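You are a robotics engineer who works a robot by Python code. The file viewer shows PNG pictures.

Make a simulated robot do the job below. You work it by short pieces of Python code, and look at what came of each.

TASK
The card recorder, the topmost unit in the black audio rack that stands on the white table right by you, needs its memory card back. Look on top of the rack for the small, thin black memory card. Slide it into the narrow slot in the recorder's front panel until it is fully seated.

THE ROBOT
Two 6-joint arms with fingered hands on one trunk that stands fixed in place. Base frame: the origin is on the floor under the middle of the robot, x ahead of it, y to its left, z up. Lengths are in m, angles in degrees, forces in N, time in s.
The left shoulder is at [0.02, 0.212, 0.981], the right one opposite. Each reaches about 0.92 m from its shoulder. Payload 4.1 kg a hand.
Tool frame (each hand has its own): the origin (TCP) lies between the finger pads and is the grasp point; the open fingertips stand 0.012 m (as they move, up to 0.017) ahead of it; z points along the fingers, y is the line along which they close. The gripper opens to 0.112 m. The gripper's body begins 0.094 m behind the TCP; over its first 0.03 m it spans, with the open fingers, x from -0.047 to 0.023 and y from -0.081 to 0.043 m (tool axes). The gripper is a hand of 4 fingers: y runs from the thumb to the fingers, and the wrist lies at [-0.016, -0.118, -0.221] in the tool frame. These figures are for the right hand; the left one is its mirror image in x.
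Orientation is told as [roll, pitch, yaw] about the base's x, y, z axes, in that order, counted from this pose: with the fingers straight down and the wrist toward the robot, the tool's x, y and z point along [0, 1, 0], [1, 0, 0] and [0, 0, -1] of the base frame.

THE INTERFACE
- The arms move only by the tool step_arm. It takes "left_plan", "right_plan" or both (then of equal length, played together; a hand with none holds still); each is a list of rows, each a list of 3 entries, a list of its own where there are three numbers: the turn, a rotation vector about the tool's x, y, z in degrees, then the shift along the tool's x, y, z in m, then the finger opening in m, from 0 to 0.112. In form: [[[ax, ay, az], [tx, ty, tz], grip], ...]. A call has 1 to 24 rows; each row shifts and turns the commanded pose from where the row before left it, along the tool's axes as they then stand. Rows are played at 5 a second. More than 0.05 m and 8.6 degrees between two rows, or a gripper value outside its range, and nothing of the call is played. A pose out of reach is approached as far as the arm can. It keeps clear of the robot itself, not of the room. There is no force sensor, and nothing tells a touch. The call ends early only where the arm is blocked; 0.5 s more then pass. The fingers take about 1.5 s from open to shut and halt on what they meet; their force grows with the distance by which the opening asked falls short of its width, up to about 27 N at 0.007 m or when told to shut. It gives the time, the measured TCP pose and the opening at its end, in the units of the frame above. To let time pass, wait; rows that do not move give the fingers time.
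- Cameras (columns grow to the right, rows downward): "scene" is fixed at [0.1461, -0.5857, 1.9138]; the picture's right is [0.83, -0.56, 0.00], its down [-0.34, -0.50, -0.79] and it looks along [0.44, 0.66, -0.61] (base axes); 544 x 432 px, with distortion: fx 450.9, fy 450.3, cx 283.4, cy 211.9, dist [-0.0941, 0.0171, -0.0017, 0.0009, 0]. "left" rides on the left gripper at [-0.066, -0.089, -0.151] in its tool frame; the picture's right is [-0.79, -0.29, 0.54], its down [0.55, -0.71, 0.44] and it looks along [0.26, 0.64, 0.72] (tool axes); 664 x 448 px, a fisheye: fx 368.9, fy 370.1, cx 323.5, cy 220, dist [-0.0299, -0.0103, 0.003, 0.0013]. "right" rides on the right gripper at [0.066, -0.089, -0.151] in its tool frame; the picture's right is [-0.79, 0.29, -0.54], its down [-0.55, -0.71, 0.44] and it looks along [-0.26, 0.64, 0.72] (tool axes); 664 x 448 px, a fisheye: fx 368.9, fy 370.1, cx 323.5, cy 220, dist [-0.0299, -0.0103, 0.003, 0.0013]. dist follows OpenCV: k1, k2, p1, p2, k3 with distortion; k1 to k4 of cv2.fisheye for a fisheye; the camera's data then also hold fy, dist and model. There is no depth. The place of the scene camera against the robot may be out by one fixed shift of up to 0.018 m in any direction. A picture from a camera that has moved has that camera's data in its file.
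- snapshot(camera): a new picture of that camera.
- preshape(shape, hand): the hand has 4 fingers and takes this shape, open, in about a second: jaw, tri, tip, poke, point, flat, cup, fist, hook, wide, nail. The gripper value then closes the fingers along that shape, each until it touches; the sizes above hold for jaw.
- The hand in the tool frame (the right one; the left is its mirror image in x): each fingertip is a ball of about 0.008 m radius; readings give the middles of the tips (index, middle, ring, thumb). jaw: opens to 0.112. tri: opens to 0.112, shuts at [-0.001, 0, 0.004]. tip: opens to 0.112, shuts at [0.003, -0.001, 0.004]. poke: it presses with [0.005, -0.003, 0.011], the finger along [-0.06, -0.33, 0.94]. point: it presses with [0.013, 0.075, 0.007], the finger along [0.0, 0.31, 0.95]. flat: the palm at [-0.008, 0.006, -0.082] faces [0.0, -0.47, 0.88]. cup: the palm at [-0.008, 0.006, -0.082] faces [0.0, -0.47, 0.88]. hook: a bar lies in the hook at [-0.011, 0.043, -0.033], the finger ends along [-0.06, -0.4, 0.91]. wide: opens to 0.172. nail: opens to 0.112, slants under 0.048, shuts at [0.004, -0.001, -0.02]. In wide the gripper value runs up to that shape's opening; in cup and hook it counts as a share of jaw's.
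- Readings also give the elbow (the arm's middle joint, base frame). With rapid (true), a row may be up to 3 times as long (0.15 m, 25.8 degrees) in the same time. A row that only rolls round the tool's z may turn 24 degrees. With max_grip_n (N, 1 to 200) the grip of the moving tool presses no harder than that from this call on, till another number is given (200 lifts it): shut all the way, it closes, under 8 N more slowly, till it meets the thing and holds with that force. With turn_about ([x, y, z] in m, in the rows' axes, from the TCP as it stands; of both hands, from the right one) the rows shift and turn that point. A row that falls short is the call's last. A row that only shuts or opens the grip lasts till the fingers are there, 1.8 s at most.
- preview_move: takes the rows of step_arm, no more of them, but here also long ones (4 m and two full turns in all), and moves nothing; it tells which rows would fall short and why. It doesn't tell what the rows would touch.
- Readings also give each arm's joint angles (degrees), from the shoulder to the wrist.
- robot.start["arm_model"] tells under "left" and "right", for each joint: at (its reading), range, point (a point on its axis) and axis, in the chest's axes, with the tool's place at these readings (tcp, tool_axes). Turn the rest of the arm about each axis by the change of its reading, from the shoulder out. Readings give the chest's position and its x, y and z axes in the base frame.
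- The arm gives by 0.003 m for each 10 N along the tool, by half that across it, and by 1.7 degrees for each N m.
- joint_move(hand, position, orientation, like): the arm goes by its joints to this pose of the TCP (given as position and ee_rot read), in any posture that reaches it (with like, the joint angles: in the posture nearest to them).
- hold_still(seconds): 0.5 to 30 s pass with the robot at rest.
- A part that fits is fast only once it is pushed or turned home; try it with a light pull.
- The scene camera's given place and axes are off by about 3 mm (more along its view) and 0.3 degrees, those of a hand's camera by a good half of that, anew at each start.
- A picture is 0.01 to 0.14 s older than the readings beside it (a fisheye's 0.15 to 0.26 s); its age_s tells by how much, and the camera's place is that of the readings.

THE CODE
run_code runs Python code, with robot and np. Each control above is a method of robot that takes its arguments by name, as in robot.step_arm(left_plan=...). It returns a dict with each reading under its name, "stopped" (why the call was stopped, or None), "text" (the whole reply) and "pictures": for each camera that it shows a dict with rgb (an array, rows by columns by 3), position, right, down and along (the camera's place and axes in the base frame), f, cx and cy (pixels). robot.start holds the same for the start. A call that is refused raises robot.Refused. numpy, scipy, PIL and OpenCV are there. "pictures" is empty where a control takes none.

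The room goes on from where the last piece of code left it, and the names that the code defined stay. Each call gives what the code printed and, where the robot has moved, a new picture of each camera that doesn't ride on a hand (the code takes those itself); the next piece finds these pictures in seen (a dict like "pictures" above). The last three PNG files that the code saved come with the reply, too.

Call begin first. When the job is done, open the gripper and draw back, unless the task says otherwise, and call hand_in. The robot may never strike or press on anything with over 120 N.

Request:
begin()

```text
The code runs in /workdir/runs/start0.
clock: 0.0
left_position: [0.3942, 0.2122, 1.1826]
left_ee_rot: [0.0, 0.1, 0.1]
left_opening: 0.1117
left_shape: jaw
left_fingertips: [[-0.0118, 0.0636, 0.0041], [0.0107, 0.0641, 0.0042], [0.0346, 0.0644, -0.0002], [0.0002, -0.0639, 0.0023]]
left_joint angles: [-36.4, -6.5, 0.0, 106.0, -40.0, 63.9, 42.5]
left_elbow: [0.0146, 0.3475, 1.3313]
right_position: [0.3939, -0.212, 1.1829]
right_ee_rot: [-0.1, -0.1, 0.0]
right_opening: 0.1115
right_shape: jaw
right_fingertips: [[0.0121, 0.0631, 0.0043], [-0.0111, 0.0643, 0.0042], [-0.0339, 0.0643, -0.0001], [0.001, -0.0627, 0.0027]]
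right_joint angles: [-36.4, -6.5, 0.0, 106.0, -40.0, 63.9, 42.5]
right_elbow: [0.016, -0.3444, 1.3308]
chest position: [0.0003, 0.0002, 0.9814]
chest axes: [[1.0, 0.0, 0.0], [0.0, 1.0, 0.0], [0.0, 0.0, 1.0]]
at 0 s; pictures: scene
```

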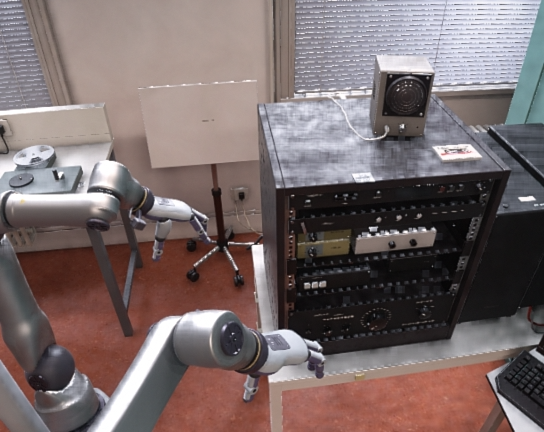

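```python
from PIL import Image
import cv2, json
print(robot.start.keys())
print({k:v for k,v in robot.start.items() if k not in ('pictures','text')})
p=robot.snapshot(camera='scene')
sc=p['pictures']['scene']
print({k:v for k,v in sc.items() if k!='rgb'})
im=Image.fromarray(sc['rgb'])
im.crop((240,40,544,400)).resize((1216,1440),Image.BICUBIC).save('sc.png')
for c in ('left','right'):
    q=robot.snapshot(camera=c)['pictures'][c]
    print({k:v for k,v in q.items() if k!='rgb'})
    Image.fromarray(q['rgb']).save(c+'.png')
```

```text
dict_keys(['stopped', 'text', 'clock', 'left_position', 'left_ee_rot', 'left_opening', 'left_shape', 'left_fingertips', 'left_joint angles', 'left_elbow', 'right_position', 'right_ee_rot', 'right_opening', 'right_shape', 'right_fingertips', 'right_joint angles', 'right_elbow', 'chest position', 'chest axes', 'pictures', 'arm_model'])
{'stopped': None, 'clock': 0.0, 'left_position': [0.3942, 0.2122, 1.1826], 'left_ee_rot': [0.0, 0.1, 0.1], 'left_opening': 0.1117, 'left_shape': 'jaw', 'left_fingertips': [[-0.0118, 0.0636, 0.0041], [0.0107, 0.0641, 0.0042], [0.0346, 0.0644, -0.0002], [0.0002, -0.0639, 0.0023]], 'left_joint angles': [-36.4, -6.5, 0.0, 106.0, -40.0, 63.9, 42.5], 'left_elbow': [0.0146, 0.3475, 1.3313], 'right_position': [0.3939, -0.212, 1.1829], 'right_ee_rot': [-0.1, -0.1, 0.0], 'right_opening': 0.1115, 'right_shape': 'jaw', 'right_fingertips': [[0.0121, 0.0631, 0.0043], [-0.0111, 0.0643, 0.0042], [-0.0339, 0.0643, -0.0001], [0.001, -0.0627, 0.0027]], 'right_joint angles': [-36.4, -6.5, 0.0, 106.0, -40.0, 63.9, 42.5], 'right_elbow': [0.016, -0.3444, 1.3308], 'chest position': [0.0003, 0.0002, 0.9814], 'chest axes': [[1.0, 0.0, 0.0], [0.0, 1.0, 0.0], [0.0, 0.0, 1.0]], 'arm_model': {'left': {'at': [-36.42, -6.53, 0.0, 105.96, -40.04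, 63.88, 42.47], 'range': [[-129.0, 129.0], [-84.0, 118.0], [0.0, 0.0], [2.0, 147.0], [-164.0, 164.0], [-115.0, 115.0], [-172.0, 172.0]], 'point': [[0.02, 0.1566, -0.1514], [0.02, 0.2119, 0.0], [0.0098, 0.257, 0.1016], [0.015, 0.3436, 0.35], [0.0911, 0.2981, 0.3891], [0.2764, 0.2285, 0.4235], [0.3186, 0.2285, 0.3675]], 'axis': [[0.0, 0.3429, 0.9394], [0.5937, 0.7559, -0.2759], [0.0, 0.0, 0.0], [0.5937, 0.7559, -0.2759], [-0.7938, 0.6063, -0.0468], [0.5394, 0.7375, 0.4064], [-0.6018, 0.0, 0.7987]], 'slides': [False, False, False, False, False, False, False], 'tcp': [0.3946, 0.212, 0.2021], 'tool_axes': [[0.0001, 1.0, 0.0], [1.0, -0.0001, -0.0001], [-0.0001, 0.0, -1.0]]}, 'right': {'at': [-36.42, -6.54, 0.0, 105.96, -40.04, 63.88, 42.46], 'range': [[-129.0, 129.0], [-84.0, 118.0], [0.0, 0.0], [2.0, 147.0], [-164.0, 164.0], [-115.0, 115.0], [-172.0, 172.0]], 'point': [[0.02, -0.1566, -0.1514], [0.02, -0.2119, 0.0], [0.0098, -0.2571, 0.1016], [0.0149, -0.3436, 0.35], [0.0911, -0.2981, 0.3891], [0.2764, -0.2285, 0.4235], [0.3185, -0.2285, 0.3676]], 'axis': [[0.0, 0.3429, -0.9394], [-0.5938, 0.7559, 0.2759], [0.0, 0.0, 0.0], [-0.5938, 0.7559, 0.2759], [0.7938, 0.6064, 0.047], [-0.5394, 0.7376, -0.4063], [0.6018, 0.0002, -0.7987]], 'slides': [False, False, False, False, False, False, False], 'tcp': [0.3946, -0.212, 0.2021], 'tool_axes': [[-0.0003, 1.0, -0.0001], [1.0, 0.0003, 0.0], [0.0, -0.0001, -1.0]]}}}
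{'position': array([ 0.1461, -0.5857,  1.9138]), 'right': array([ 0.8305, -0.5571,  0.    ]), 'down': array([-0.3381, -0.504 , -0.7948]), 'along': array([ 0.4428,  0.66  , -0.6069]), 'f': 450.9, 'cx': 283.4, 'cy': 211.9, 'fy': 450.3, 'dist': array([-0.0941,  0.0171, -0.0017,  0.0009,  0.    ]), 'model': 'radial', 'age_s': 0.097}
{'position': array([0.3052, 0.1464, 1.3343]), 'right': array([-0.286 , -0.7924, -0.5388]), 'down': array([-0.71  ,  0.5529, -0.4363]), 'along': array([ 0.6436,  0.2577, -0.7206]), 'f': 368.9, 'cx': 323.5, 'cy': 220.0, 'fy': 370.1, 'dist': array([-0.0299, -0.0103,  0.003 ,  0.0013]), 'model': 'fisheye', 'age_s': 0.227}
{'position': array([ 0.3055, -0.1462,  1.335 ]), 'right': array([ 0.2864, -0.7913,  0.5403]), 'down': array([-0.7099, -0.5539, -0.435 ]), 'along': array([ 0.6435, -0.259 , -0.7204]), 'f': 368.9, 'cx': 323.5, 'cy': 220.0, 'fy': 370.1, 'dist': array([-0.0299, -0.0103,  0.003 ,  0.0013]), 'model': 'fisheye', 'age_s': 0.227}
at 0 s; pictures: sc.png, left.png, right.png
```

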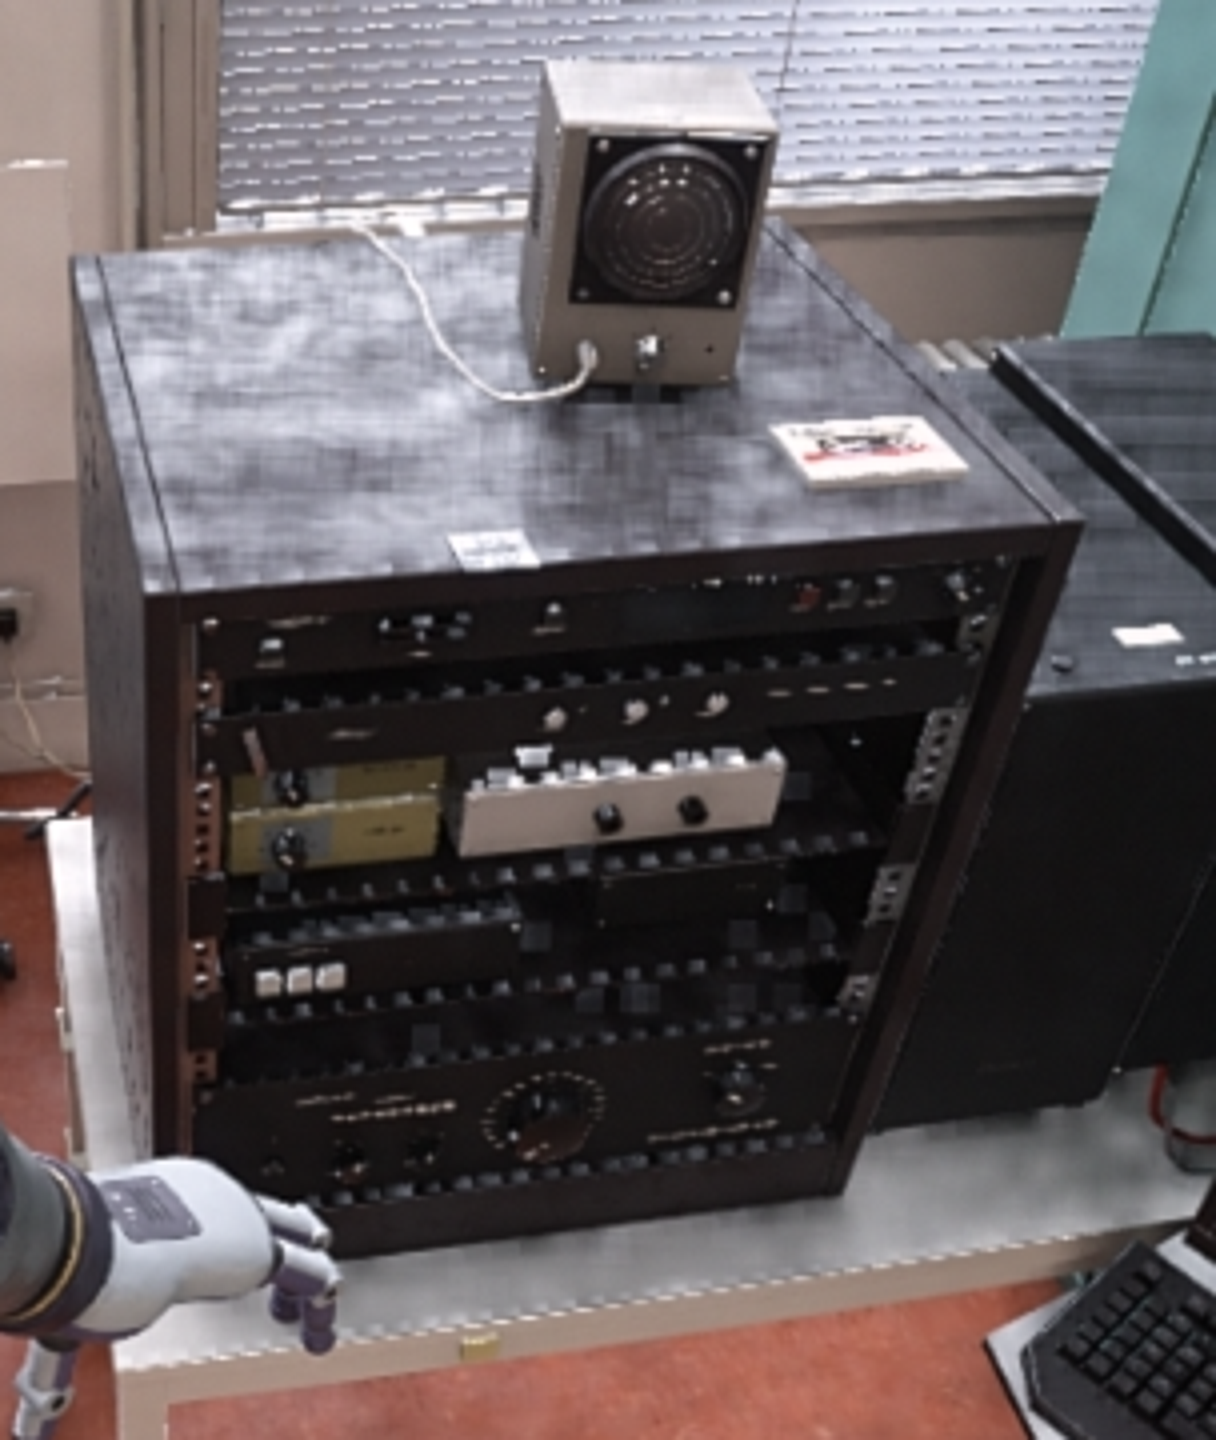

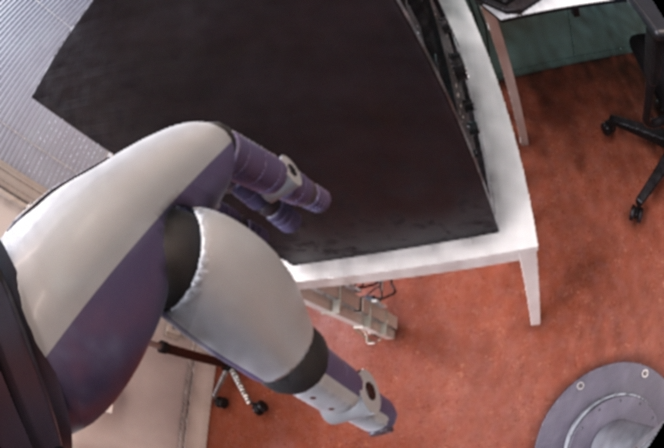

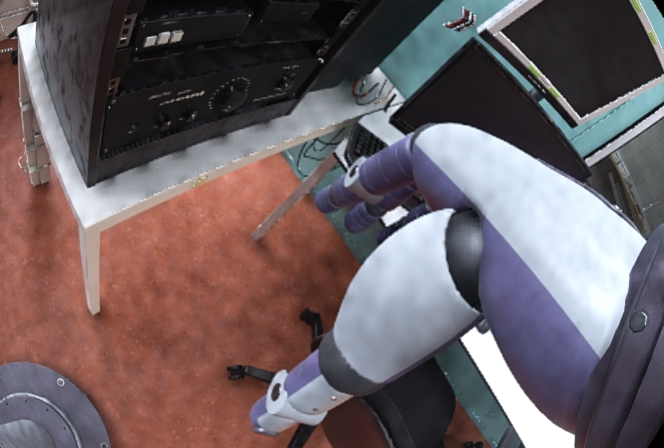

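```python
from scipy.spatial.transform import Rotation as Rot
from scipy.optimize import least_squares
def camR(c): 
    R=np.array([c['right'],c['down'],c['along']],float).T
    u,s,vt=np.linalg.svd(R); return u@vt
def K(c): return np.array([[c['f'],0,c['cx']],[0,c['fy'],c['cy']],[0,0,1.]])
def ray(c,uv):
    p=np.array(uv,float).reshape(1,1,2)
    if c['model']=='fisheye':
        x=(uv[0]-c['cx'])/c['f']; y=(uv[1]-c['cy'])/c['fy']; td=np.hypot(x,y); th=td; k=c['dist']
        for i in range(20):
            th=td/(1+k[0]*th**2+k[1]*th**4+k[2]*th**6+k[3]*th**8)
        d=np.array([np.sin(th)*x/max(td,1e-12),np.sin(th)*y/max(td,1e-12),np.cos(th)])
    else:
        n=cv2.undistortPoints(p,K(c),np.array(c['dist'],float)).ravel(); d=np.array([n[0],n[1],1.])
    d=camR(c)@d
    return np.array(c['position'],float), d/np.linalg.norm(d)
def proj(c,P):
    P=np.array(P,float); one=P.ndim==1; P=P.reshape(-1,3)
    q=(P-c['position'])@camR(c)
    if c['model']=='fisheye':
        r=np.hypot(q[:,0],q[:,1]); th=np.arctan2(r,q[:,2]); k=c['dist']
        td=th*(1+k[0]*th**2+k[1]*th**4+k[2]*th**6+k[3]*th**8); r=np.maximum(r,1e-12)
        o=np.stack([c['f']*td*q[:,0]/r+c['cx'],c['fy']*td*q[:,1]/r+c['cy']],1)
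    else:
        x=q[:,0]/q[:,2]; y=q[:,1]/q[:,2]; r2=x*x+y*y; k=c['dist']
        s=1+k[0]*r2+k[1]*r2**2+k[4]*r2**3
        xd=x*s+2*k[2]*x*y+k[3]*(r2+2*x*x); yd=y*s+k[2]*(r2+2*y*y)+2*k[3]*x*y
        o=np.stack([c['f']*xd+c['cx'],c['fy']*yd+c['cy']],1)
    return o[0] if one else o
def tri(obs):
    A=np.zeros((3,3)); b=np.zeros(3)
    for c,uv in obs:
        o,d=ray(c,uv); M=np.eye(3)-np.outer(d,d); A+=M; b+=M@o
    P=np.linalg.solve(A,b)
    return P,[np.round(proj(c,P)-uv,1).tolist() for c,uv in obs]
def onz(c,uv,z):
    o,d=ray(c,uv); return o+d*(z-o[2])/d[2]
def onplane(c,uv,p,n):
    o,d=ray(c,uv); return o+d*((np.array(p)-o)@n)/(d@n)
np.set_printoptions(precision=4,suppress=True,linewidth=160)
L0=robot.snapshot(camera='left')['pictures']['left']; R0=robot.snapshot(camera='right')['pictures']['right']
print('rack bottom front left',tri([(L0,(498,232)),(R0,(88,187))]))
print('table corner',tri([(L0,(537,247)),(R0,(82,228)),(sc,(269,382))]))
print('rack bottom front right',tri([(R0,(292,114)),(sc,(450,338))]))
for z in (1.3,1.35,1.4,1.45,1.5):
    a=onz(sc,(277,189),z);b=onz(sc,(511,170),z);c=onz(sc,(258,104),z)
    print(z,a,b,c,np.linalg.norm(a-b),onz(sc,(363,178),z))
```

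```text
rack bottom front left (array([0.5767, 0.0703, 0.7489]), [[0.1, 0.1], [0.1, -0.1]])
table corner (array([0.5094, 0.0301, 0.753 ]), [[0.5, 0.4], [-0.0, -1.4], [0.0, 0.5]])
rack bottom front right (array([ 1.0525, -0.1666,  0.762 ]), [[-0.0, -1.3], [0.0, 1.1]])
1.3 [0.6317 0.1658 1.3   ] [ 1.1898 -0.1007  1.3   ] [0.8508 0.6149 1.3   ] 0.6184645143919647 [0.8366 0.087  1.3   ]
1.35 [0.5922 0.1046 1.35  ] [ 1.1048 -0.1402  1.35  ] [0.7934 0.5171 1.35  ] 0.5680845441743072 [0.7804 0.0322 1.35  ]
1.4 [0.5526 0.0434 1.4   ] [ 1.0198 -0.1797  1.4   ] [0.736  0.4193 1.4   ] 0.5177045739566498 [ 0.7241 -0.0226  1.4   ]
1.45 [ 0.513  -0.0178  1.45  ] [ 0.9348 -0.2192  1.45  ] [0.6786 0.3215 1.45  ] 0.4673246037389921 [ 0.6679 -0.0774  1.45  ]
1.5 [ 0.4735 -0.0791  1.5   ] [ 0.8497 -0.2587  1.5   ] [0.6212 0.2237 1.5   ] 0.4169446335213344 [ 0.6116 -0.1322  1.5   ]
at 0 s; pictures: none, as the robot has not moved
```

```python
AM=robot.start['arm_model']; CH=np.array([0,0,0.981])
R00=np.array([[0,1,0],[1,0,0],[0,0,-1.]]).T
def rpy2R(r): return Rot.from_euler('xyz',r,degrees=True).as_matrix()@R00
def R2rpy(R): return Rot.from_matrix(R@R00.T).as_euler('xyz',degrees=True)
def fk(hand,q,allp=False):
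    m=AM[hand]; R=np.eye(3); t=np.zeros(3); pts=[]
    for i in range(7):
        a=np.array(m['axis'][i]); p=np.array(m['point'][i])
        pts.append(R@p+t+CH)
        if np.linalg.norm(a)<.5: continue
        Ri=Rot.from_rotvec(a/np.linalg.norm(a)*np.radians(q[i]-m['at'][i])).as_matrix()
        t=t+R@(p-Ri@p); R=R@Ri
    P=R@np.array(m['tcp'])+t+CH; T=R@np.array(m['tool_axes']).T
    return (P,T,np.array(pts)) if allp else (P,T)
idx=[0,1,3,4,5,6]
def ik(hand,P,T,q0):
    rg=np.array(AM[hand]['range'])[idx]
    def f(x):
        q=np.zeros(7); q[idx]=x; p,t=fk(hand,q)
        return np.r_[(p-P),0.2*Rot.from_matrix(t@T.T).as_rotvec()]
    r=least_squares(f,np.clip(np.array(q0,float)[idx],rg[:,0]+1e-3,rg[:,1]-1e-3),bounds=(rg[:,0],rg[:,1]),x_scale=50)
    q=np.zeros(7); q[idx]=r.x
    return q,np.linalg.norm(r.fun)
def ikall(hand,P,T,n=25):
    rg=np.array(AM[hand]['range']); out=[]; rs=np.random.RandomState(0); best=9
    for i in range(n):
        q,e=ik(hand,P,T,rs.uniform(rg[:,0],rg[:,1])); best=min(best,e)
        if e<1e-3 and not any(np.abs(q-o).max()<3 for o in out): out.append(q)
    return out,best
U=np.array([0.901,-0.433,0]); N=np.array([0.433,0.901,0]); Z=np.array([0,0,1.])
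def toolR(yaw,pitch=0,roll=0):
    # z horizontal at heading yaw (deg from +x), y up; pitch>0 => nose down
    z=np.array([np.cos(np.radians(yaw)),np.sin(np.radians(yaw)),0]); y=Z; x=np.cross(y,z)
    T=np.array([x,y,z]).T
    return T@Rot.from_euler('x',pitch,degrees=True).as_matrix()@Rot.from_euler('z',roll,degrees=True).as_matrix()
card=np.array([0.75,-0.005,1.373])
for yaw in (64,55,45,35,25,15):
    s,e=ikall('right',card,toolR(yaw),10)
    print(yaw,round(e,4),[np.round(q).tolist() for q in s])
```

```text
64 0.0223 []
55 0.003 []
45 0.0 [[-11.0, 54.0, 0.0, 20.0, 105.0, 40.0, -106.0], [-17.0, 50.0, 0.0, 51.0, -47.0, -48.0, 36.0]]
35 0.0 [[-12.0, 47.0, 0.0, 38.0, 125.0, 37.0, -135.0], [-21.0, 45.0, 0.0, 60.0, -31.0, -45.0, 15.0]]
25 0.0 [[-25.0, 43.0, 0.0, 62.0, -14.0, -43.0, -5.0], [-14.0, 44.0, 0.0, 50.0, 147.0, 38.0, -163.0]]
15 0.0 [[-29.0, 43.0, 0.0, 61.0, 2.0, -44.0, -25.0]]
at 0 s; pictures: none, as the robot has not moved
```

```python
ST={}
def upd(r):
    for h in ('left','right'):
        if h+'_position' in r:
            ST[h]=dict(P=np.array(r[h+'_position']),T=rpy2R(r[h+'_ee_rot']),q=np.array(r[h+'_joint angles']),g=r[h+'_opening'],tips=np.array(r[h+'_fingertips']))
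    return r
upd(robot.start)
CMD={h:dict(P=ST[h]['P'].copy(),T=ST[h]['T'].copy(),g=0.112) for h in ST}
O=np.array([0.576,0.074,1.372])
def rk(P): 
    P=np.array(P)-O; return np.stack([P@U,P@N,P@Z],-1)
def W(u,n,z): return O+u*U+n*N+z*Z
def rows_to(P0,T0,P1,T1,g,ds=0.03,da=6):
    rv=Rot.from_matrix(T0.T@T1).as_rotvec()
    n=int(max(1,np.ceil(np.linalg.norm(P1-P0)/ds-1e-6),np.ceil(np.degrees(np.linalg.norm(rv))/da-1e-6)))
    rows=[]; T=T0.copy()
    for i in range(n):
        rows.append([np.degrees(rv/n).tolist(),(T.T@((P1-P0)/n)).tolist(),float(g)])
        T=T@Rot.from_rotvec(rv/n).as_matrix()
    return rows
def rep(hand):
    s=ST[hand];c=CMD[hand]
    print(hand,'P',s['P'],'rk',rk(s['P']),'err mm',np.round((s['P']-c['P'])*1000,1),'rot err',np.round(np.degrees(Rot.from_matrix(s['T']@c['T'].T).as_rotvec()),2),'g',s['g'],'q',s['q'])
def move(hand,P=None,T=None,g=None,ds=0.03,da=6,preview=False,quiet=False,**kw):
    c=CMD[hand]
    P=c['P'] if P is None else np.array(P,float); T=c['T'] if T is None else T; g=c['g'] if g is None else g
    rows=rows_to(c['P'],c['T'],P,T,g,ds,da)
    if preview:
        r=robot.preview_move(**{hand+'_plan':rows[:24]}); print(len(rows),r['text']); return r
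    for i in range(0,len(rows),24):
        r=upd(robot.step_arm(**{hand+'_plan':rows[i:i+24]},**kw))
        if r['stopped']:
            print('STOPPED',r['text']); CMD[hand]=dict(P=ST[hand]['P'].copy(),T=ST[hand]['T'].copy(),g=g); return r
    CMD[hand]=dict(P=P.copy(),T=T.copy(),g=g)
    if not quiet: rep(hand)
    return r
def snap(cam,name=None,crop=None,s=2,gamma=1.0):
    r=robot.snapshot(camera=cam); c=r['pictures'][cam]
    if name: show(c,name,crop,s,gamma)
    return c
def show(c,name,crop=None,s=2,gamma=1.0,pts=None):
    a=(255*(c['rgb']/255.)**gamma).astype(np.uint8)
    if crop is None: crop=(0,0,a.shape[1],a.shape[0])
    crop=[int(v) for v in crop]
    im=np.array(Image.fromarray(a).crop(crop).resize(((crop[2]-crop[0])*s,(crop[3]-crop[1])*s),Image.BICUBIC))
    st=50 if s<=3 else (20 if s<=6 else 10)
    for x in range((crop[0]//st+1)*st,crop[2],st):
        X=int((x-crop[0]+.5)*s); cv2.line(im,(X,0),(X,8),(255,255,0),1); cv2.putText(im,str(x),(X-12,22),0,0.45,(255,255,0),1)
    for y in range((crop[1]//st+1)*st,crop[3],st):
        Y=int((y-crop[1]+.5)*s); cv2.line(im,(0,Y),(8,Y),(255,255,0),1); cv2.putText(im,str(y),(10,Y+4),0,0.45,(255,255,0),1)
    if pts is not None:
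        for p in np.array(pts).reshape(-1,2):
            cv2.circle(im,(int((p[0]-crop[0]+.5)*s),int((p[1]-crop[1]+.5)*s)),3,(0,255,0),1)
    Image.fromarray(im).save(name)
P1=W(0.17,-0.16,0.03); T1=toolR(35,50)
print(P1,ik('right',P1,T1,ST['right']['q']))
move('right',P1,T1,preview=True)
for f in np.linspace(0,1,6):
    Pm=ST['right']['P']*(1-f)+P1*f; print(rk(Pm))
```

```text
[ 0.6599 -0.1438  1.402 ] (array([-20.7784,  37.1068,   0.    ,  11.1166,   7.8433,  61.1941, -24.6123]), np.float64(0.02184244902225278))
12 right hand would fall short: row 11, 12 (row 11: the arm is stretched; short by 0.021 m and 3.0 degrees; no clear posture reaches the last pose from here; it does with the tool turned by [17.0, -25.0, 0.0] degrees about the base axes)
right fingertips at the last pose, as now bent (base frame): [[0.696, -0.105, 1.439], [0.71, -0.123, 1.439], [0.721, -0.144, 1.442], [0.622, -0.171, 1.359]]
[-0.0402 -0.3365 -0.1891]
[ 0.0018 -0.3012 -0.1453]
[ 0.0438 -0.2659 -0.1015]
[ 0.0858 -0.2305 -0.0576]
[ 0.1279 -0.1952 -0.0138]
[ 0.1699 -0.1599  0.03  ]
at 0 s; pictures: scene
```

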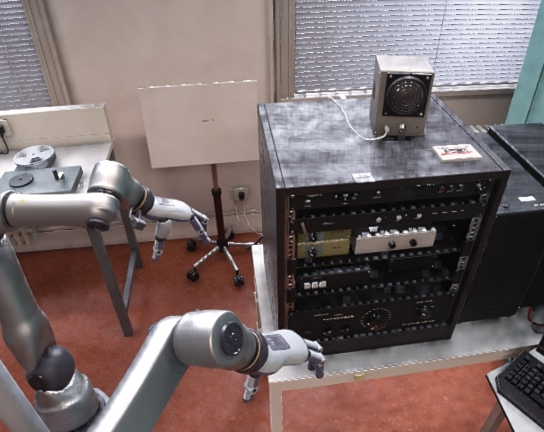

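```python
def fakecam(P,T,hand='right'):
    s=1 if hand=='right' else -1
    c=dict(R0 if hand=='right' else L0); T0=rpy2R(robot.start[hand+'_ee_rot']); P0=np.array(robot.start[hand+'_position'])
    M=T@T0.T
    c['position']=P+M@(c['position']-P0)
    for k in ('right','down','along'): c[k]=M@c[k]
    return c
slot=W(0.14,0.02,-0.045)
for (u,n,z,yaw,pit) in [(0.17,-0.16,0.0,35,40),(0.17,-0.13,0.0,35,35),(0.17,-0.12,0.02,35,30),(0.15,-0.12,0.02,45,30),(0.2,-0.12,0.0,30,30),(0.17,-0.12,-0.03,45,35)]:
    P=W(u,n,z);T=toolR(yaw,pit); q,e=ik('right',P,T,ST['right']['q']); c=fakecam(P,T)
    print((u,n,z,yaw,pit),np.round(q),round(e,4),'cam',rk(c['position']),proj(c,card),proj(c,slot))
```

```text
(0.17, -0.16, 0.0, 35, 40) [  -4.   24.    0.   59. -127.  -35.  108.] 0.0 cam [ 0.0279 -0.2789  0.0304] [223.2183 203.758 ] [145.6352 215.4623]
(0.17, -0.13, 0.0, 35, 35) [  -8.   24.    0.   67. -109.  -27.   90.] 0.0 cam [ 0.0269 -0.2506  0.0152] [229.2188 227.7542] [145.0245 240.6816]
(0.17, -0.12, 0.02, 35, 30) [-11.  24.   0.  68. -96. -25.  78.] 0.0 cam [ 0.0266 -0.2412  0.0199] [214.2461 264.0219] [128.4325 277.9663]
(0.15, -0.12, 0.02, 45, 30) [  -7.   27.    0.   62. -103.  -39.   87.] 0.0 cam [ 0.0298 -0.2643  0.0199] [253.902  288.0735] [172.1301 300.5478]
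(0.2, -0.12, 0.0, 30, 30) [-12.  26.   0.  69. -85. -19.  66.] 0.0 cam [ 0.0465 -0.2283 -0.0001] [190.4474 217.664 ] [ 97.8623 231.5898]
(0.17, -0.12, -0.03, 45, 35) [  -4.   29.    0.   63. -107.  -40.   88.] 0.0 cam [ 0.05   -0.2636 -0.0148] [275.9575 215.0719] [190.6733 225.9847]
at 0 s; pictures: none, as the robot has not moved
```

```python
P=W(0.03,-0.32,-0.04);T=toolR(35,20)
s,e=ikall('right',P,T); print(P,[np.round(q).tolist() for q in s])
q0=ST['right']['q']
for q in s:
    if q[5]<0 and abs(q[4])<130:
        for f in np.linspace(0,1,7):
            p,t,pts=fk('right',q0*(1-f)+q*f,True); print(rk(p),rk(pts[3]),p)
```

```text
[ 0.4645 -0.2273  1.332 ] [[13.0, -9.0, 0.0, 98.0, 95.0, 51.0, -108.0], [6.0, -12.0, 0.0, 123.0, -64.0, -50.0, 40.0]]
[-0.0397 -0.3362 -0.1895] [-0.3246 -0.619  -0.0409] [ 0.3945 -0.2119  1.1825]
[ 0.0091 -0.3165 -0.1738] [-0.3286 -0.6232 -0.0418] [ 0.4471 -0.2154  1.1982]
[ 0.0457 -0.3052 -0.1496] [-0.3337 -0.6265 -0.0424] [ 0.485  -0.221   1.2224]
[ 0.0668 -0.3008 -0.1207] [-0.3396 -0.6287 -0.0425] [ 0.5059 -0.2261  1.2513]
[ 0.0708 -0.302  -0.091 ] [-0.3462 -0.6296 -0.0422] [ 0.509  -0.2289  1.281 ]
[ 0.058  -0.3082 -0.0634] [-0.3531 -0.6292 -0.0415] [ 0.4948 -0.229   1.3086]
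[ 0.03   -0.3198 -0.04  ] [-0.3602 -0.6273 -0.0404] [ 0.4645 -0.2273  1.332 ]
at 0 s; pictures: none, as the robot has not moved
```

```python
r=upd(robot.joint_move(hand='right',position=P.tolist(),orientation=R2rpy(T).tolist(),like=[6,-12,0,123,-64,-50,40]))
print(r['text'])
CMD['right']=dict(P=P.copy(),T=T.copy(),g=0.112); rep('right')
move('right',W(0.15,-0.14,0.04),toolR(42,30))
A1=snap('right','a.png',gamma=0.7)
```

```text
Traceback (most recent call last):
  File "code7", line 2, in <module>
    r=upd(robot.joint_move(hand='right',position=P.tolist(),orientation=R2rpy(T).tolist(),like=[6,-12,0,123,-64,-50,40]))
          ~~~~~~~~~~~~~~~~^^^^^^^^^^^^^^^^^^^^^^^^^^^^^^^^^^^^^^^^^^^^^^^^^^^^^^^^^^^^^^^^^^^^^^^^^^^^^^^^^^^^^^^^^^^^^^
Refused: it found no way there; nothing moved
at 0 s; pictures: scene
```

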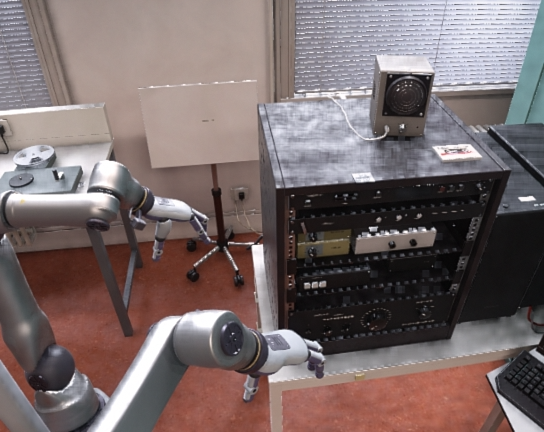

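```python
def pv(hand,wps):
    c=CMD[hand]; P0,T0=c['P'],c['T']; rows=[]
    for P,T in wps:
        rows+=rows_to(P0,T0,np.array(P),T,c['g'],0.2,40); P0,T0=np.array(P),T
    r=robot.preview_move(**{hand+'_plan':rows}); print(len(rows),r['text']); return r
r=pv('right',[(P,T)]); print({k:v for k,v in r.items() if k!='text'})
r=pv('right',[(P,T),(W(0.15,-0.14,0.04),toolR(42,30))])
for yaw in (45,35,25):
    r=pv('right',[(P,T),(card,toolR(yaw,0))])
```

```text
2 every row is in reach
right fingertips at the last pose, as now bent (base frame): [[0.479, -0.203, 1.39], [0.493, -0.222, 1.391], [0.503, -0.243, 1.392], [0.449, -0.239, 1.271]]
{'stopped': None, 'every row is in reach': '', 'right fingertips at the last pose, as now bent (base frame)': [[0.479, -0.203, 1.39], [0.493, -0.222, 1.391], [0.503, -0.243, 1.392], [0.449, -0.239, 1.271]], 'pictures': {}}
4 every row is in reach
right fingertips at the last pose, as now bent (base frame): [[0.67, -0.085, 1.464], [0.685, -0.102, 1.465], [0.698, -0.121, 1.467], [0.629, -0.138, 1.355]]
4 every row is in reach
right fingertips at the last pose, as now bent (base frame): [[0.745, 0.006, 1.436], [0.762, -0.01, 1.437], [0.775, -0.029, 1.437], [0.752, -0.004, 1.309]]
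4 every row is in reach
right fingertips at the last pose, as now bent (base frame): [[0.747, 0.007, 1.436], [0.761, -0.012, 1.437], [0.771, -0.033, 1.437], [0.752, -0.004, 1.309]]
4 every row is in reach
right fingertips at the last pose, as now bent (base frame): [[0.75, 0.007, 1.436], [0.759, -0.014, 1.437], [0.765, -0.036, 1.437], [0.753, -0.004, 1.309]]
at 0 s; pictures: scene
```

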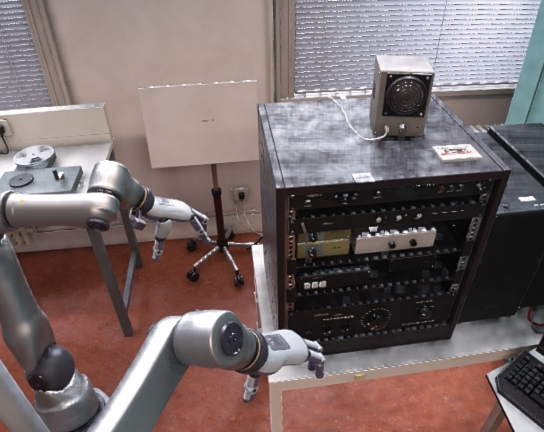

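```python
def trace(hand,wps,q=None,n=8):
    c=CMD[hand]; P0,T0=c['P'],c['T']; q=ST[hand]['q'] if q is None else q
    for P,T in wps:
        rv=Rot.from_matrix(T0.T@T).as_rotvec()
        for f in np.linspace(0,1,n+1)[1:]:
            q,e=ik(hand,P0*(1-f)+P*f,T0@Rot.from_rotvec(rv*f).as_matrix(),q); print(np.round(q),round(e,4))
        P0,T0=P,T; print('-')
trace('right',[(P,T),(W(0.15,-0.14,0.04),toolR(42,30))])
move('right',P,T)
```

```text
[-35. -11.   0. 109. -42.  55.  41.] 0.0
[-33. -15.   0. 113. -43.  44.  38.] 0.0
[-29. -17.   0. 115. -42.  32.  34.] 0.0
[-25. -19.   0. 117. -37.  20.  25.] 0.0
[-21. -19.   0. 113. -11.  12.  -3.] 0.0
[ -8. -16.   0. 101.  51.  22. -66.] 0.0
[  6. -13.   0.  99.  81.  38. -95.] 0.0
[  13.   -9.    0.   98.   95.   51. -108.] 0.0
-
[   8.   -6.    0.   92.   91.   47. -104.] 0.0
[  4.  -3.   0.  87.  86.  43. -99.] 0.0
[ -1.   1.   0.  80.  81.  40. -93.] 0.0
[ -4.   5.   0.  73.  74.  38. -86.] 0.0
[ -7.  10.   0.  66.  66.  37. -78.] 0.0
[-10.  15.   0.  57.  58.  37. -69.] 0.0
[-13.  21.   0.  47.  49.  39. -60.] 0.0
[-15.  29.   0.  32.  41.  44. -50.] 0.0
-
right P [ 0.4657 -0.2268  1.3342] rk [ 0.0309 -0.3188 -0.0378] err mm [1.2 0.5 2.2] rot err [ 0.11  0.32 -0.15] g 0.1116 q [  12.5   -9.6    0.    97.5   94.6   50.4 -107.4]
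at 3 s; pictures: scene
```

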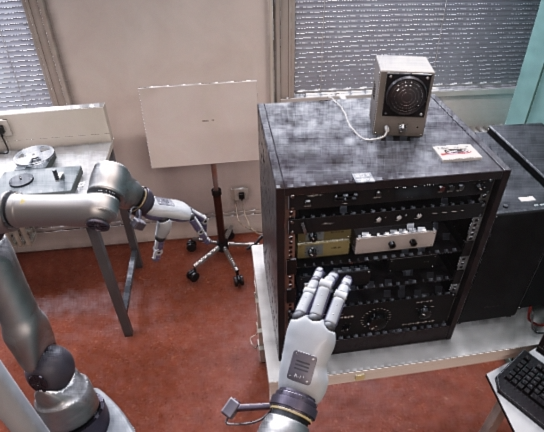

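```python
move('right',W(0.14,-0.15,0.04),toolR(42,28))
r=upd(robot.hold_still(seconds=0.6)); rep('right')
A1=snap('right','a.png',gamma=0.7)
```

```text
right P [ 0.6375 -0.1214  1.4119] rk [ 0.14   -0.1494  0.0399] err mm [ 0.3  0.4 -0.1] rot err [-0.17  0.12  0.01] g 0.1116 q [-13.8  24.4   0.   40.2  46.8  41.1 -56.2]
right P [ 0.6373 -0.1213  1.4118] rk [ 0.1398 -0.1494  0.0398] err mm [ 0.1  0.5 -0.2] rot err [-0.07  0.07  0.1 ] g 0.1116 q [-13.7  24.2   0.   40.6  47.3  40.8 -56.7]
at 6 s; pictures: scene, a.png
```

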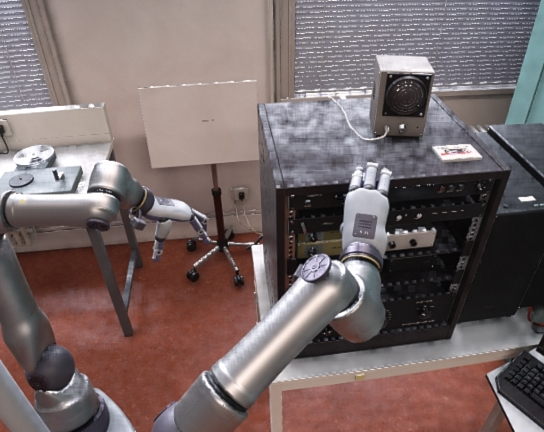

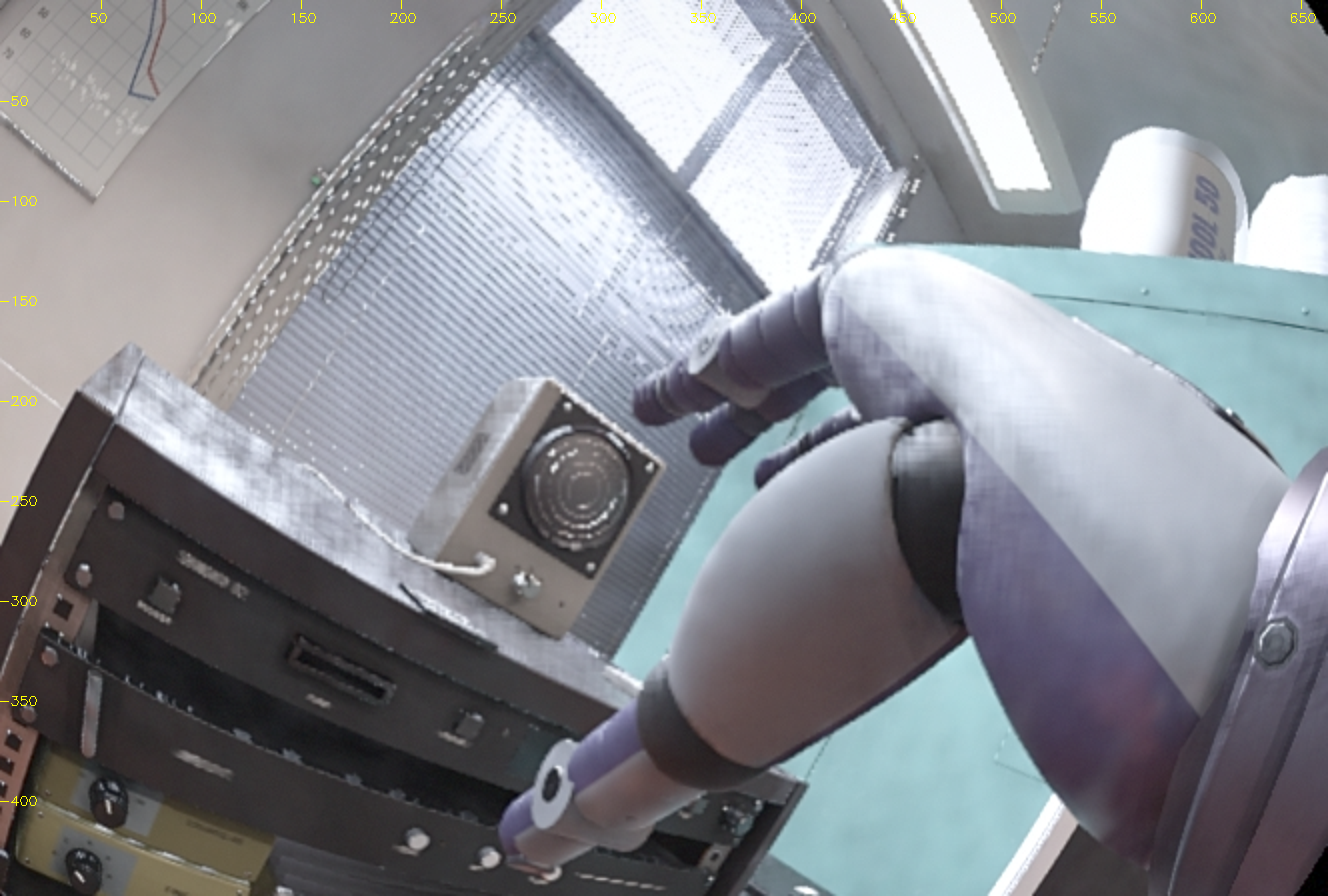

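```python
show(A1,'a.png',(120,270,270,380),8,0.6)
for (u,n,z,yaw,pit) in [(0.14,-0.12,0.10,35,15),(0.15,-0.10,0.10,35,15),(0.15,-0.10,0.08,35,20),(0.13,-0.10,0.12,25,20),(0.13,-0.10,0.12,15,25),(0.1,-0.1,0.12,15,30)]:
    P=W(u,n,z);T=toolR(yaw,pit); q,e=ik('right',P,T,ST['right']['q']); c=fakecam(P,T)
    print((u,n,z,yaw,pit),np.round(q),round(e,4),'cam',rk(c['position']),proj(c,card),proj(c,slot))
print(tri([(A1,(39,196)),(sc,(277,189))]))
print(tri([(A1,(403,392)),(sc,(511,170))]))
print(tri([(A1,(65,172)),(sc,(258,104))]))
```

```text
(0.14, -0.12, 0.1, 35, 15) [-19.  25.   0.  41.  58.  24. -69.] 0.0 cam [-0.0005 -0.236   0.0543] [175.7155 397.1779] [ 95.2247 412.9936]
(0.15, -0.1, 0.1, 35, 15) [-20.  29.   0.  35.  53.  24. -64.] 0.0 cam [ 0.0095 -0.216   0.0543] [179.0344 404.3079] [ 92.5442 421.5584]
(0.15, -0.1, 0.08, 35, 20) [-21.  28.   0.  38.  44.  25. -56.] 0.0 cam [ 0.0079 -0.2189  0.0493] [195.1158 370.3797] [108.9472 387.4396]
(0.13, -0.1, 0.12, 25, 20) [-31.  24.   0.  56. -28.   3.  10.] 0.0013 cam [-0.0306 -0.1924  0.0893] [168.5913 406.0087] [ 89.1441 426.7182]
(0.13, -0.1, 0.12, 15, 25) [ -28.   23.    0.   62. -100.   10.   80.] 0.0 cam [-0.0457 -0.1645  0.1045] [151.7773 381.6801] [ 74.8159 407.1245]
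(0.1, -0.1, 0.12, 15, 30) [-36.  22.   0.  61. -74.  20.  53.] 0.0 cam [-0.0762 -0.1649  0.1199] [179.6073 369.8927] [108.9615 394.9645]
(array([0.5852, 0.0935, 1.3591]), [[-0.2, -0.1], [0.1, -0.0]])
(array([ 1.0708, -0.1597,  1.3669]), [[-1.0, -2.6], [1.0, 1.8]])
(array([0.7819, 0.4959, 1.3609]), [[-0.4, -0.2], [0.3, -0.1]])
at 6 s; pictures: a.png
```

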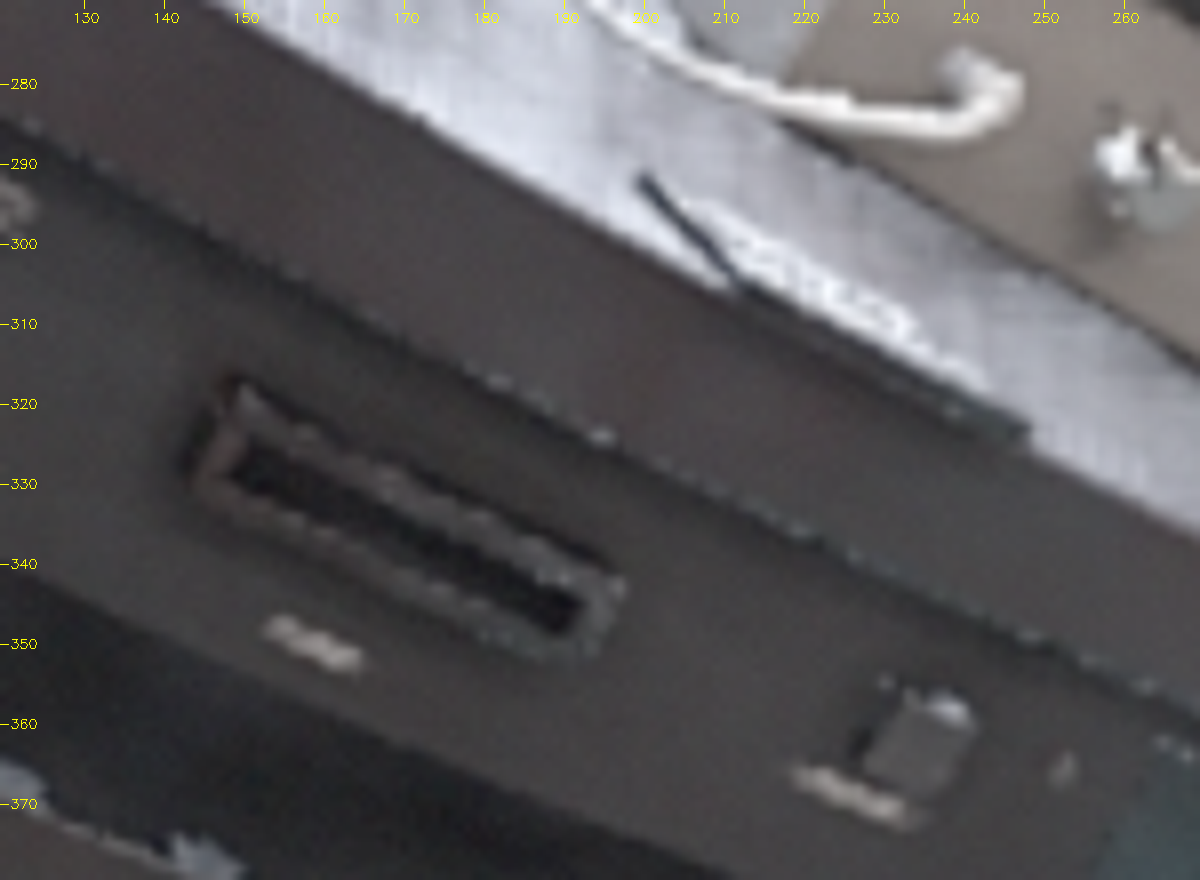

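```python
move('right',W(0.22,-0.11,-0.06),toolR(45,22))
r=upd(robot.hold_still(seconds=0.6)); rep('right')
A2=snap('right','a.png',gamma=0.7)
print(proj(A2,card))
```

```text
right P [ 0.7298 -0.1207  1.3123] rk [ 0.2229 -0.1088 -0.0597] err mm [ 3.2 -0.3  0.3] rot err [-0.16 -0.16 -0.16] g 0.1116 q [ -3.1  40.4   0.   32.8  73.9  46.1 -81.1]
right P [ 0.7298 -0.1204  1.3121] rk [ 0.2227 -0.1086 -0.0599] err mm [ 3.2 -0.   0.1] rot err [-0.15 -0.01 -0.08] g 0.1116 q [ -3.2  40.3   0.   33.   73.8  46.  -81. ]
[237.6341 172.4092]
at 8 s; pictures: scene, a.png
```

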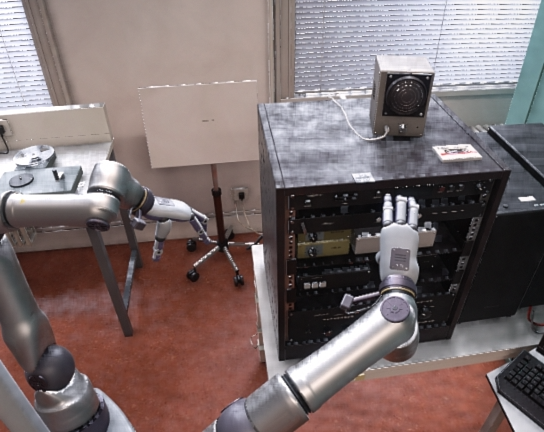

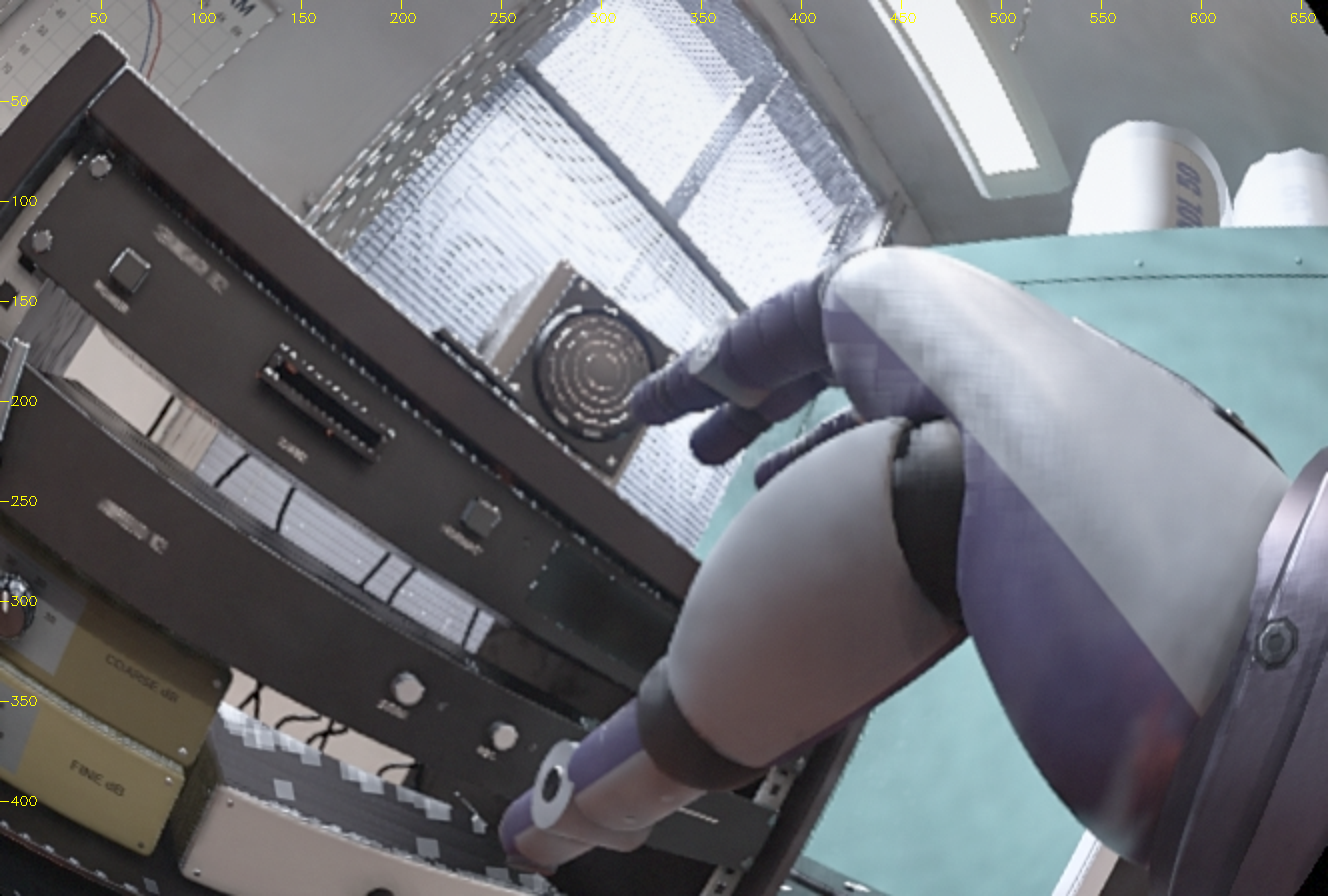

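```python
show(A2,'a.png',(115,140,275,270),8,0.6)
F={'corner':((39,196),(50.5,15)),'screwUL':((58,255),(49.5,82)),'screwLL':((41.5,287.5),(20.5,120)),'power':((83,298),(65,134)),'format':((234,362),(240,258)),'knob1':((208,419),(203,344)),'knob2':((244,428),(251,367)),'cardlbl':((158.5,350),(145,224))}
for k,(a,b) in F.items():
    p,e=tri([(A1,a),(A2,b)]); print(k,p,rk(p),e)
```

```text
corner [0.5752 0.0691 1.3633] [ 0.0014 -0.0048 -0.0087] [[0.4, -0.0], [-0.4, -0.0]]
screwUL [0.6113 0.0618 1.3324] [ 0.0371  0.0043 -0.0396] [[-0.6, 0.1], [0.7, -0.0]]
screwLL [0.6124 0.0644 1.3009] [ 0.037   0.0071 -0.0711] [[-0.5, 0.1], [0.6, -0.0]]
power [0.6414 0.0451 1.3136] [ 0.0715  0.0023 -0.0584] [[-0.6, 0.1], [0.7, -0.0]]
format [ 0.7869 -0.0226  1.3217] [ 0.2318  0.0043 -0.0503] [[-0.3, -0.0], [0.4, 0.0]]
knob1 [ 0.7981 -0.0254  1.2483] [ 0.2432  0.0067 -0.1237] [[-0.3, -0.0], [0.3, 0.0]]
knob2 [ 0.8446 -0.0472  1.2486] [ 0.2945  0.0071 -0.1234] [[-0.0, -0.0], [0.0, 0.0]]
cardlbl [0.7199 0.0137 1.3011] [ 0.1558  0.008  -0.0709] [[-0.5, 0.0], [0.7, 0.0]]
at 8 s; pictures: a.png
```

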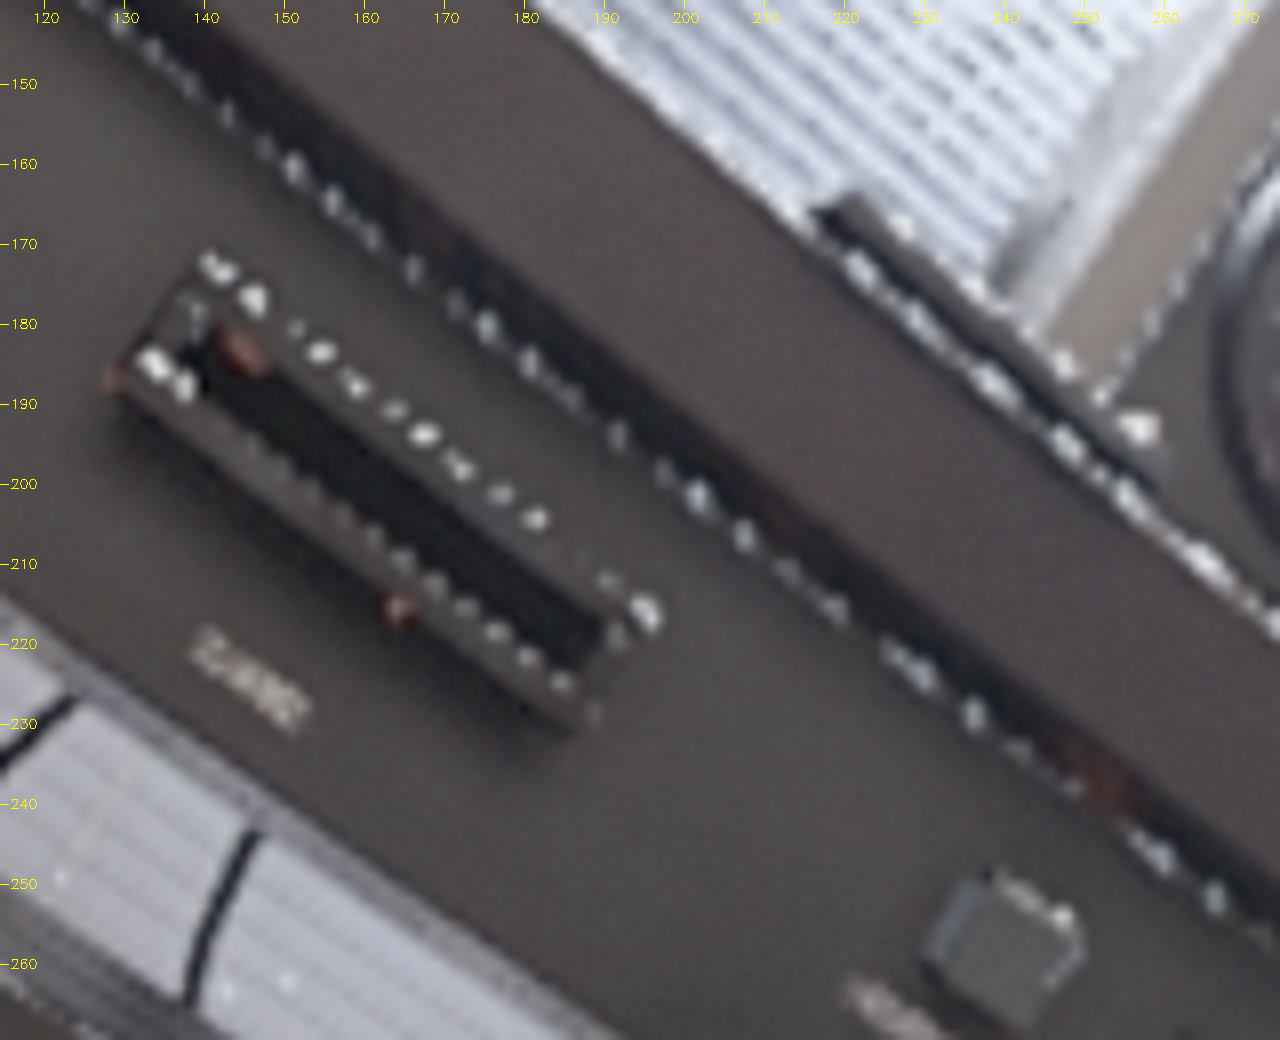

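```python
for a,b in [((213.5,305.5),(221,163.5)),((248,322.5),(259,193)),((149,316.5),(140,171)),((197.5,342.5),(197,216)),((144,330),(128,187)),((193,352),(186,231))]:
    p,e=tri([(A1,a),(A2,b)]); print(p,rk(p),e)
print(rk(onz(A1,(200,290.5),1.366)))
def handpts(hand,P,T):
    s=1 if hand=='right' else -1
    loc=[[0.012,0.064,0.004],[-0.034,0.064,0],[0,-0.064,0.002],[0,0,0.01],[0.02,0.07,-0.06],[-0.045,0.07,-0.06],[0.02,0.04,-0.11],[-0.05,0.04,-0.11],[0.02,-0.08,-0.1],[-0.045,-0.08,-0.1],[0.066,-0.089,-0.151],[-0.016,-0.118,-0.221]]
    loc=np.array(loc)*[s,1,1]
    return P+loc@T.T
def rackdist(Ps):
    r=rk(Ps); lo=np.array([0,-0.005,-0.63]); hi=np.array([0.55,0.46,-0.008])
    return np.linalg.norm(np.maximum(0,np.maximum(lo-r,r-hi)),axis=-1)
def viewplan(hand,target,want,q0,clear=0.05,px=None,wq=0.0003,n=1):
    rg=np.array(AM[hand]['range'])[idx]; rg=rg+[8,-8]; rg[2,0]=22
    px=px or ((470,200) if hand=='left' else (190,200))
    def f(x):
        q=np.zeros(7);q[idx]=x; P,T,pts=fk(hand,q,True); c=fakecam(P,T,hand)
        uv=proj(c,target)
        d=rackdist(handpts(hand,P,T)); d2=rackdist(np.array([pts[3],pts[4],pts[5],(pts[4]+pts[5])/2]))
        return np.r_[c['position']-want,(uv-px)*0.0003,5*np.maximum(0,clear-d),5*np.maximum(0,clear+0.06-d2),wq*(x-np.array(q0)[idx])]
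    r=least_squares(f,np.clip(np.array(q0,float)[idx],rg[:,0]+.1,rg[:,1]-.1),bounds=(rg[:,0],rg[:,1]),x_scale=50)
    q=np.zeros(7);q[idx]=r.x; P,T=fk(hand,q); c=fakecam(P,T,hand)
    print('q',np.round(q),'tcp',rk(P),'cam',rk(c['position']),'uv',np.round(proj(c,target)),'clear',round(rackdist(handpts(hand,P,T)).min(),3),'z',rk(O+T[:,2]),'y',rk(O+T[:,1]))
    return P,T,q
cardc=W(0.2,0.01,-0.006)
for want in [W(0.03,-0.04,0.09),W(0.0,-0.02,0.12),W(0.04,-0.06,0.0),W(0.04,-0.08,-0.05)]:
    viewplan('left',cardc,want,ST['left']['q'],wq=0.0001)
```

```text
[ 0.7277 -0.0082  1.3654] [ 0.1723 -0.0084 -0.0066] [[0.0, 0.0], [-0.1, -0.0]]
[ 0.7589 -0.0278  1.3667] [ 0.2089 -0.0125 -0.0053] [[-0.9, -0.1], [1.1, 0.1]]
[0.6949 0.0206 1.3273] [ 0.1303  0.0033 -0.0447] [[-0.3, 0.0], [0.4, 0.0]]
[ 0.7398 -0.0056  1.3267] [ 0.182  -0.0008 -0.0453] [[0.0, 0.0], [-0.0, -0.0]]
[0.6945 0.0188 1.3141] [ 0.1306  0.0016 -0.0579] [[-1.6, 0.1], [2.0, -0.0]]
[ 0.7428 -0.0031  1.3147] [ 0.1837  0.0028 -0.0573] [[-1.6, 0.0], [2.0, 0.0]]
[ 0.175   0.0332 -0.006 ]
q [-44.  42.   0.  32. -65. 107.  95.] tcp [-0.0532  0.0374 -0.0681] cam [-0.0339 -0.0644  0.0885] uv [724. 131.] clear 0.049 z [ 0.3483  0.1258 -0.9289] y [-0.1243  0.988   0.0873]
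q [-43.  42.   0.  24. -58. 107.  96.] tcp [-0.0537  0.037  -0.0594] cam [-0.0547 -0.0379  0.1128] uv [708. 188.] clear 0.049 z [ 0.4588 -0.024  -0.8881] y [-0.1209  0.9883 -0.0892]
q [-35.  52.   0.  26. -93.  22.  -7.] tcp [0.1658 0.0203 0.0932] cam [ 0.0308 -0.0611 -0.0088] uv [515. 192.] clear 0.05 z [0.5938 0.802  0.0592] y [ 0.738  -0.5727  0.356 ]
q [ -35.   49.    0.   45. -129.   33.   10.] tcp [ 0.1666 -0.0113  0.0698] cam [ 0.0395 -0.0805 -0.0499] uv [470. 200.] clear 0.05 z [0.4417 0.8414 0.3103] y [ 0.8598 -0.4956  0.1199]
at 8 s; pictures: none, as the robot has not moved
```

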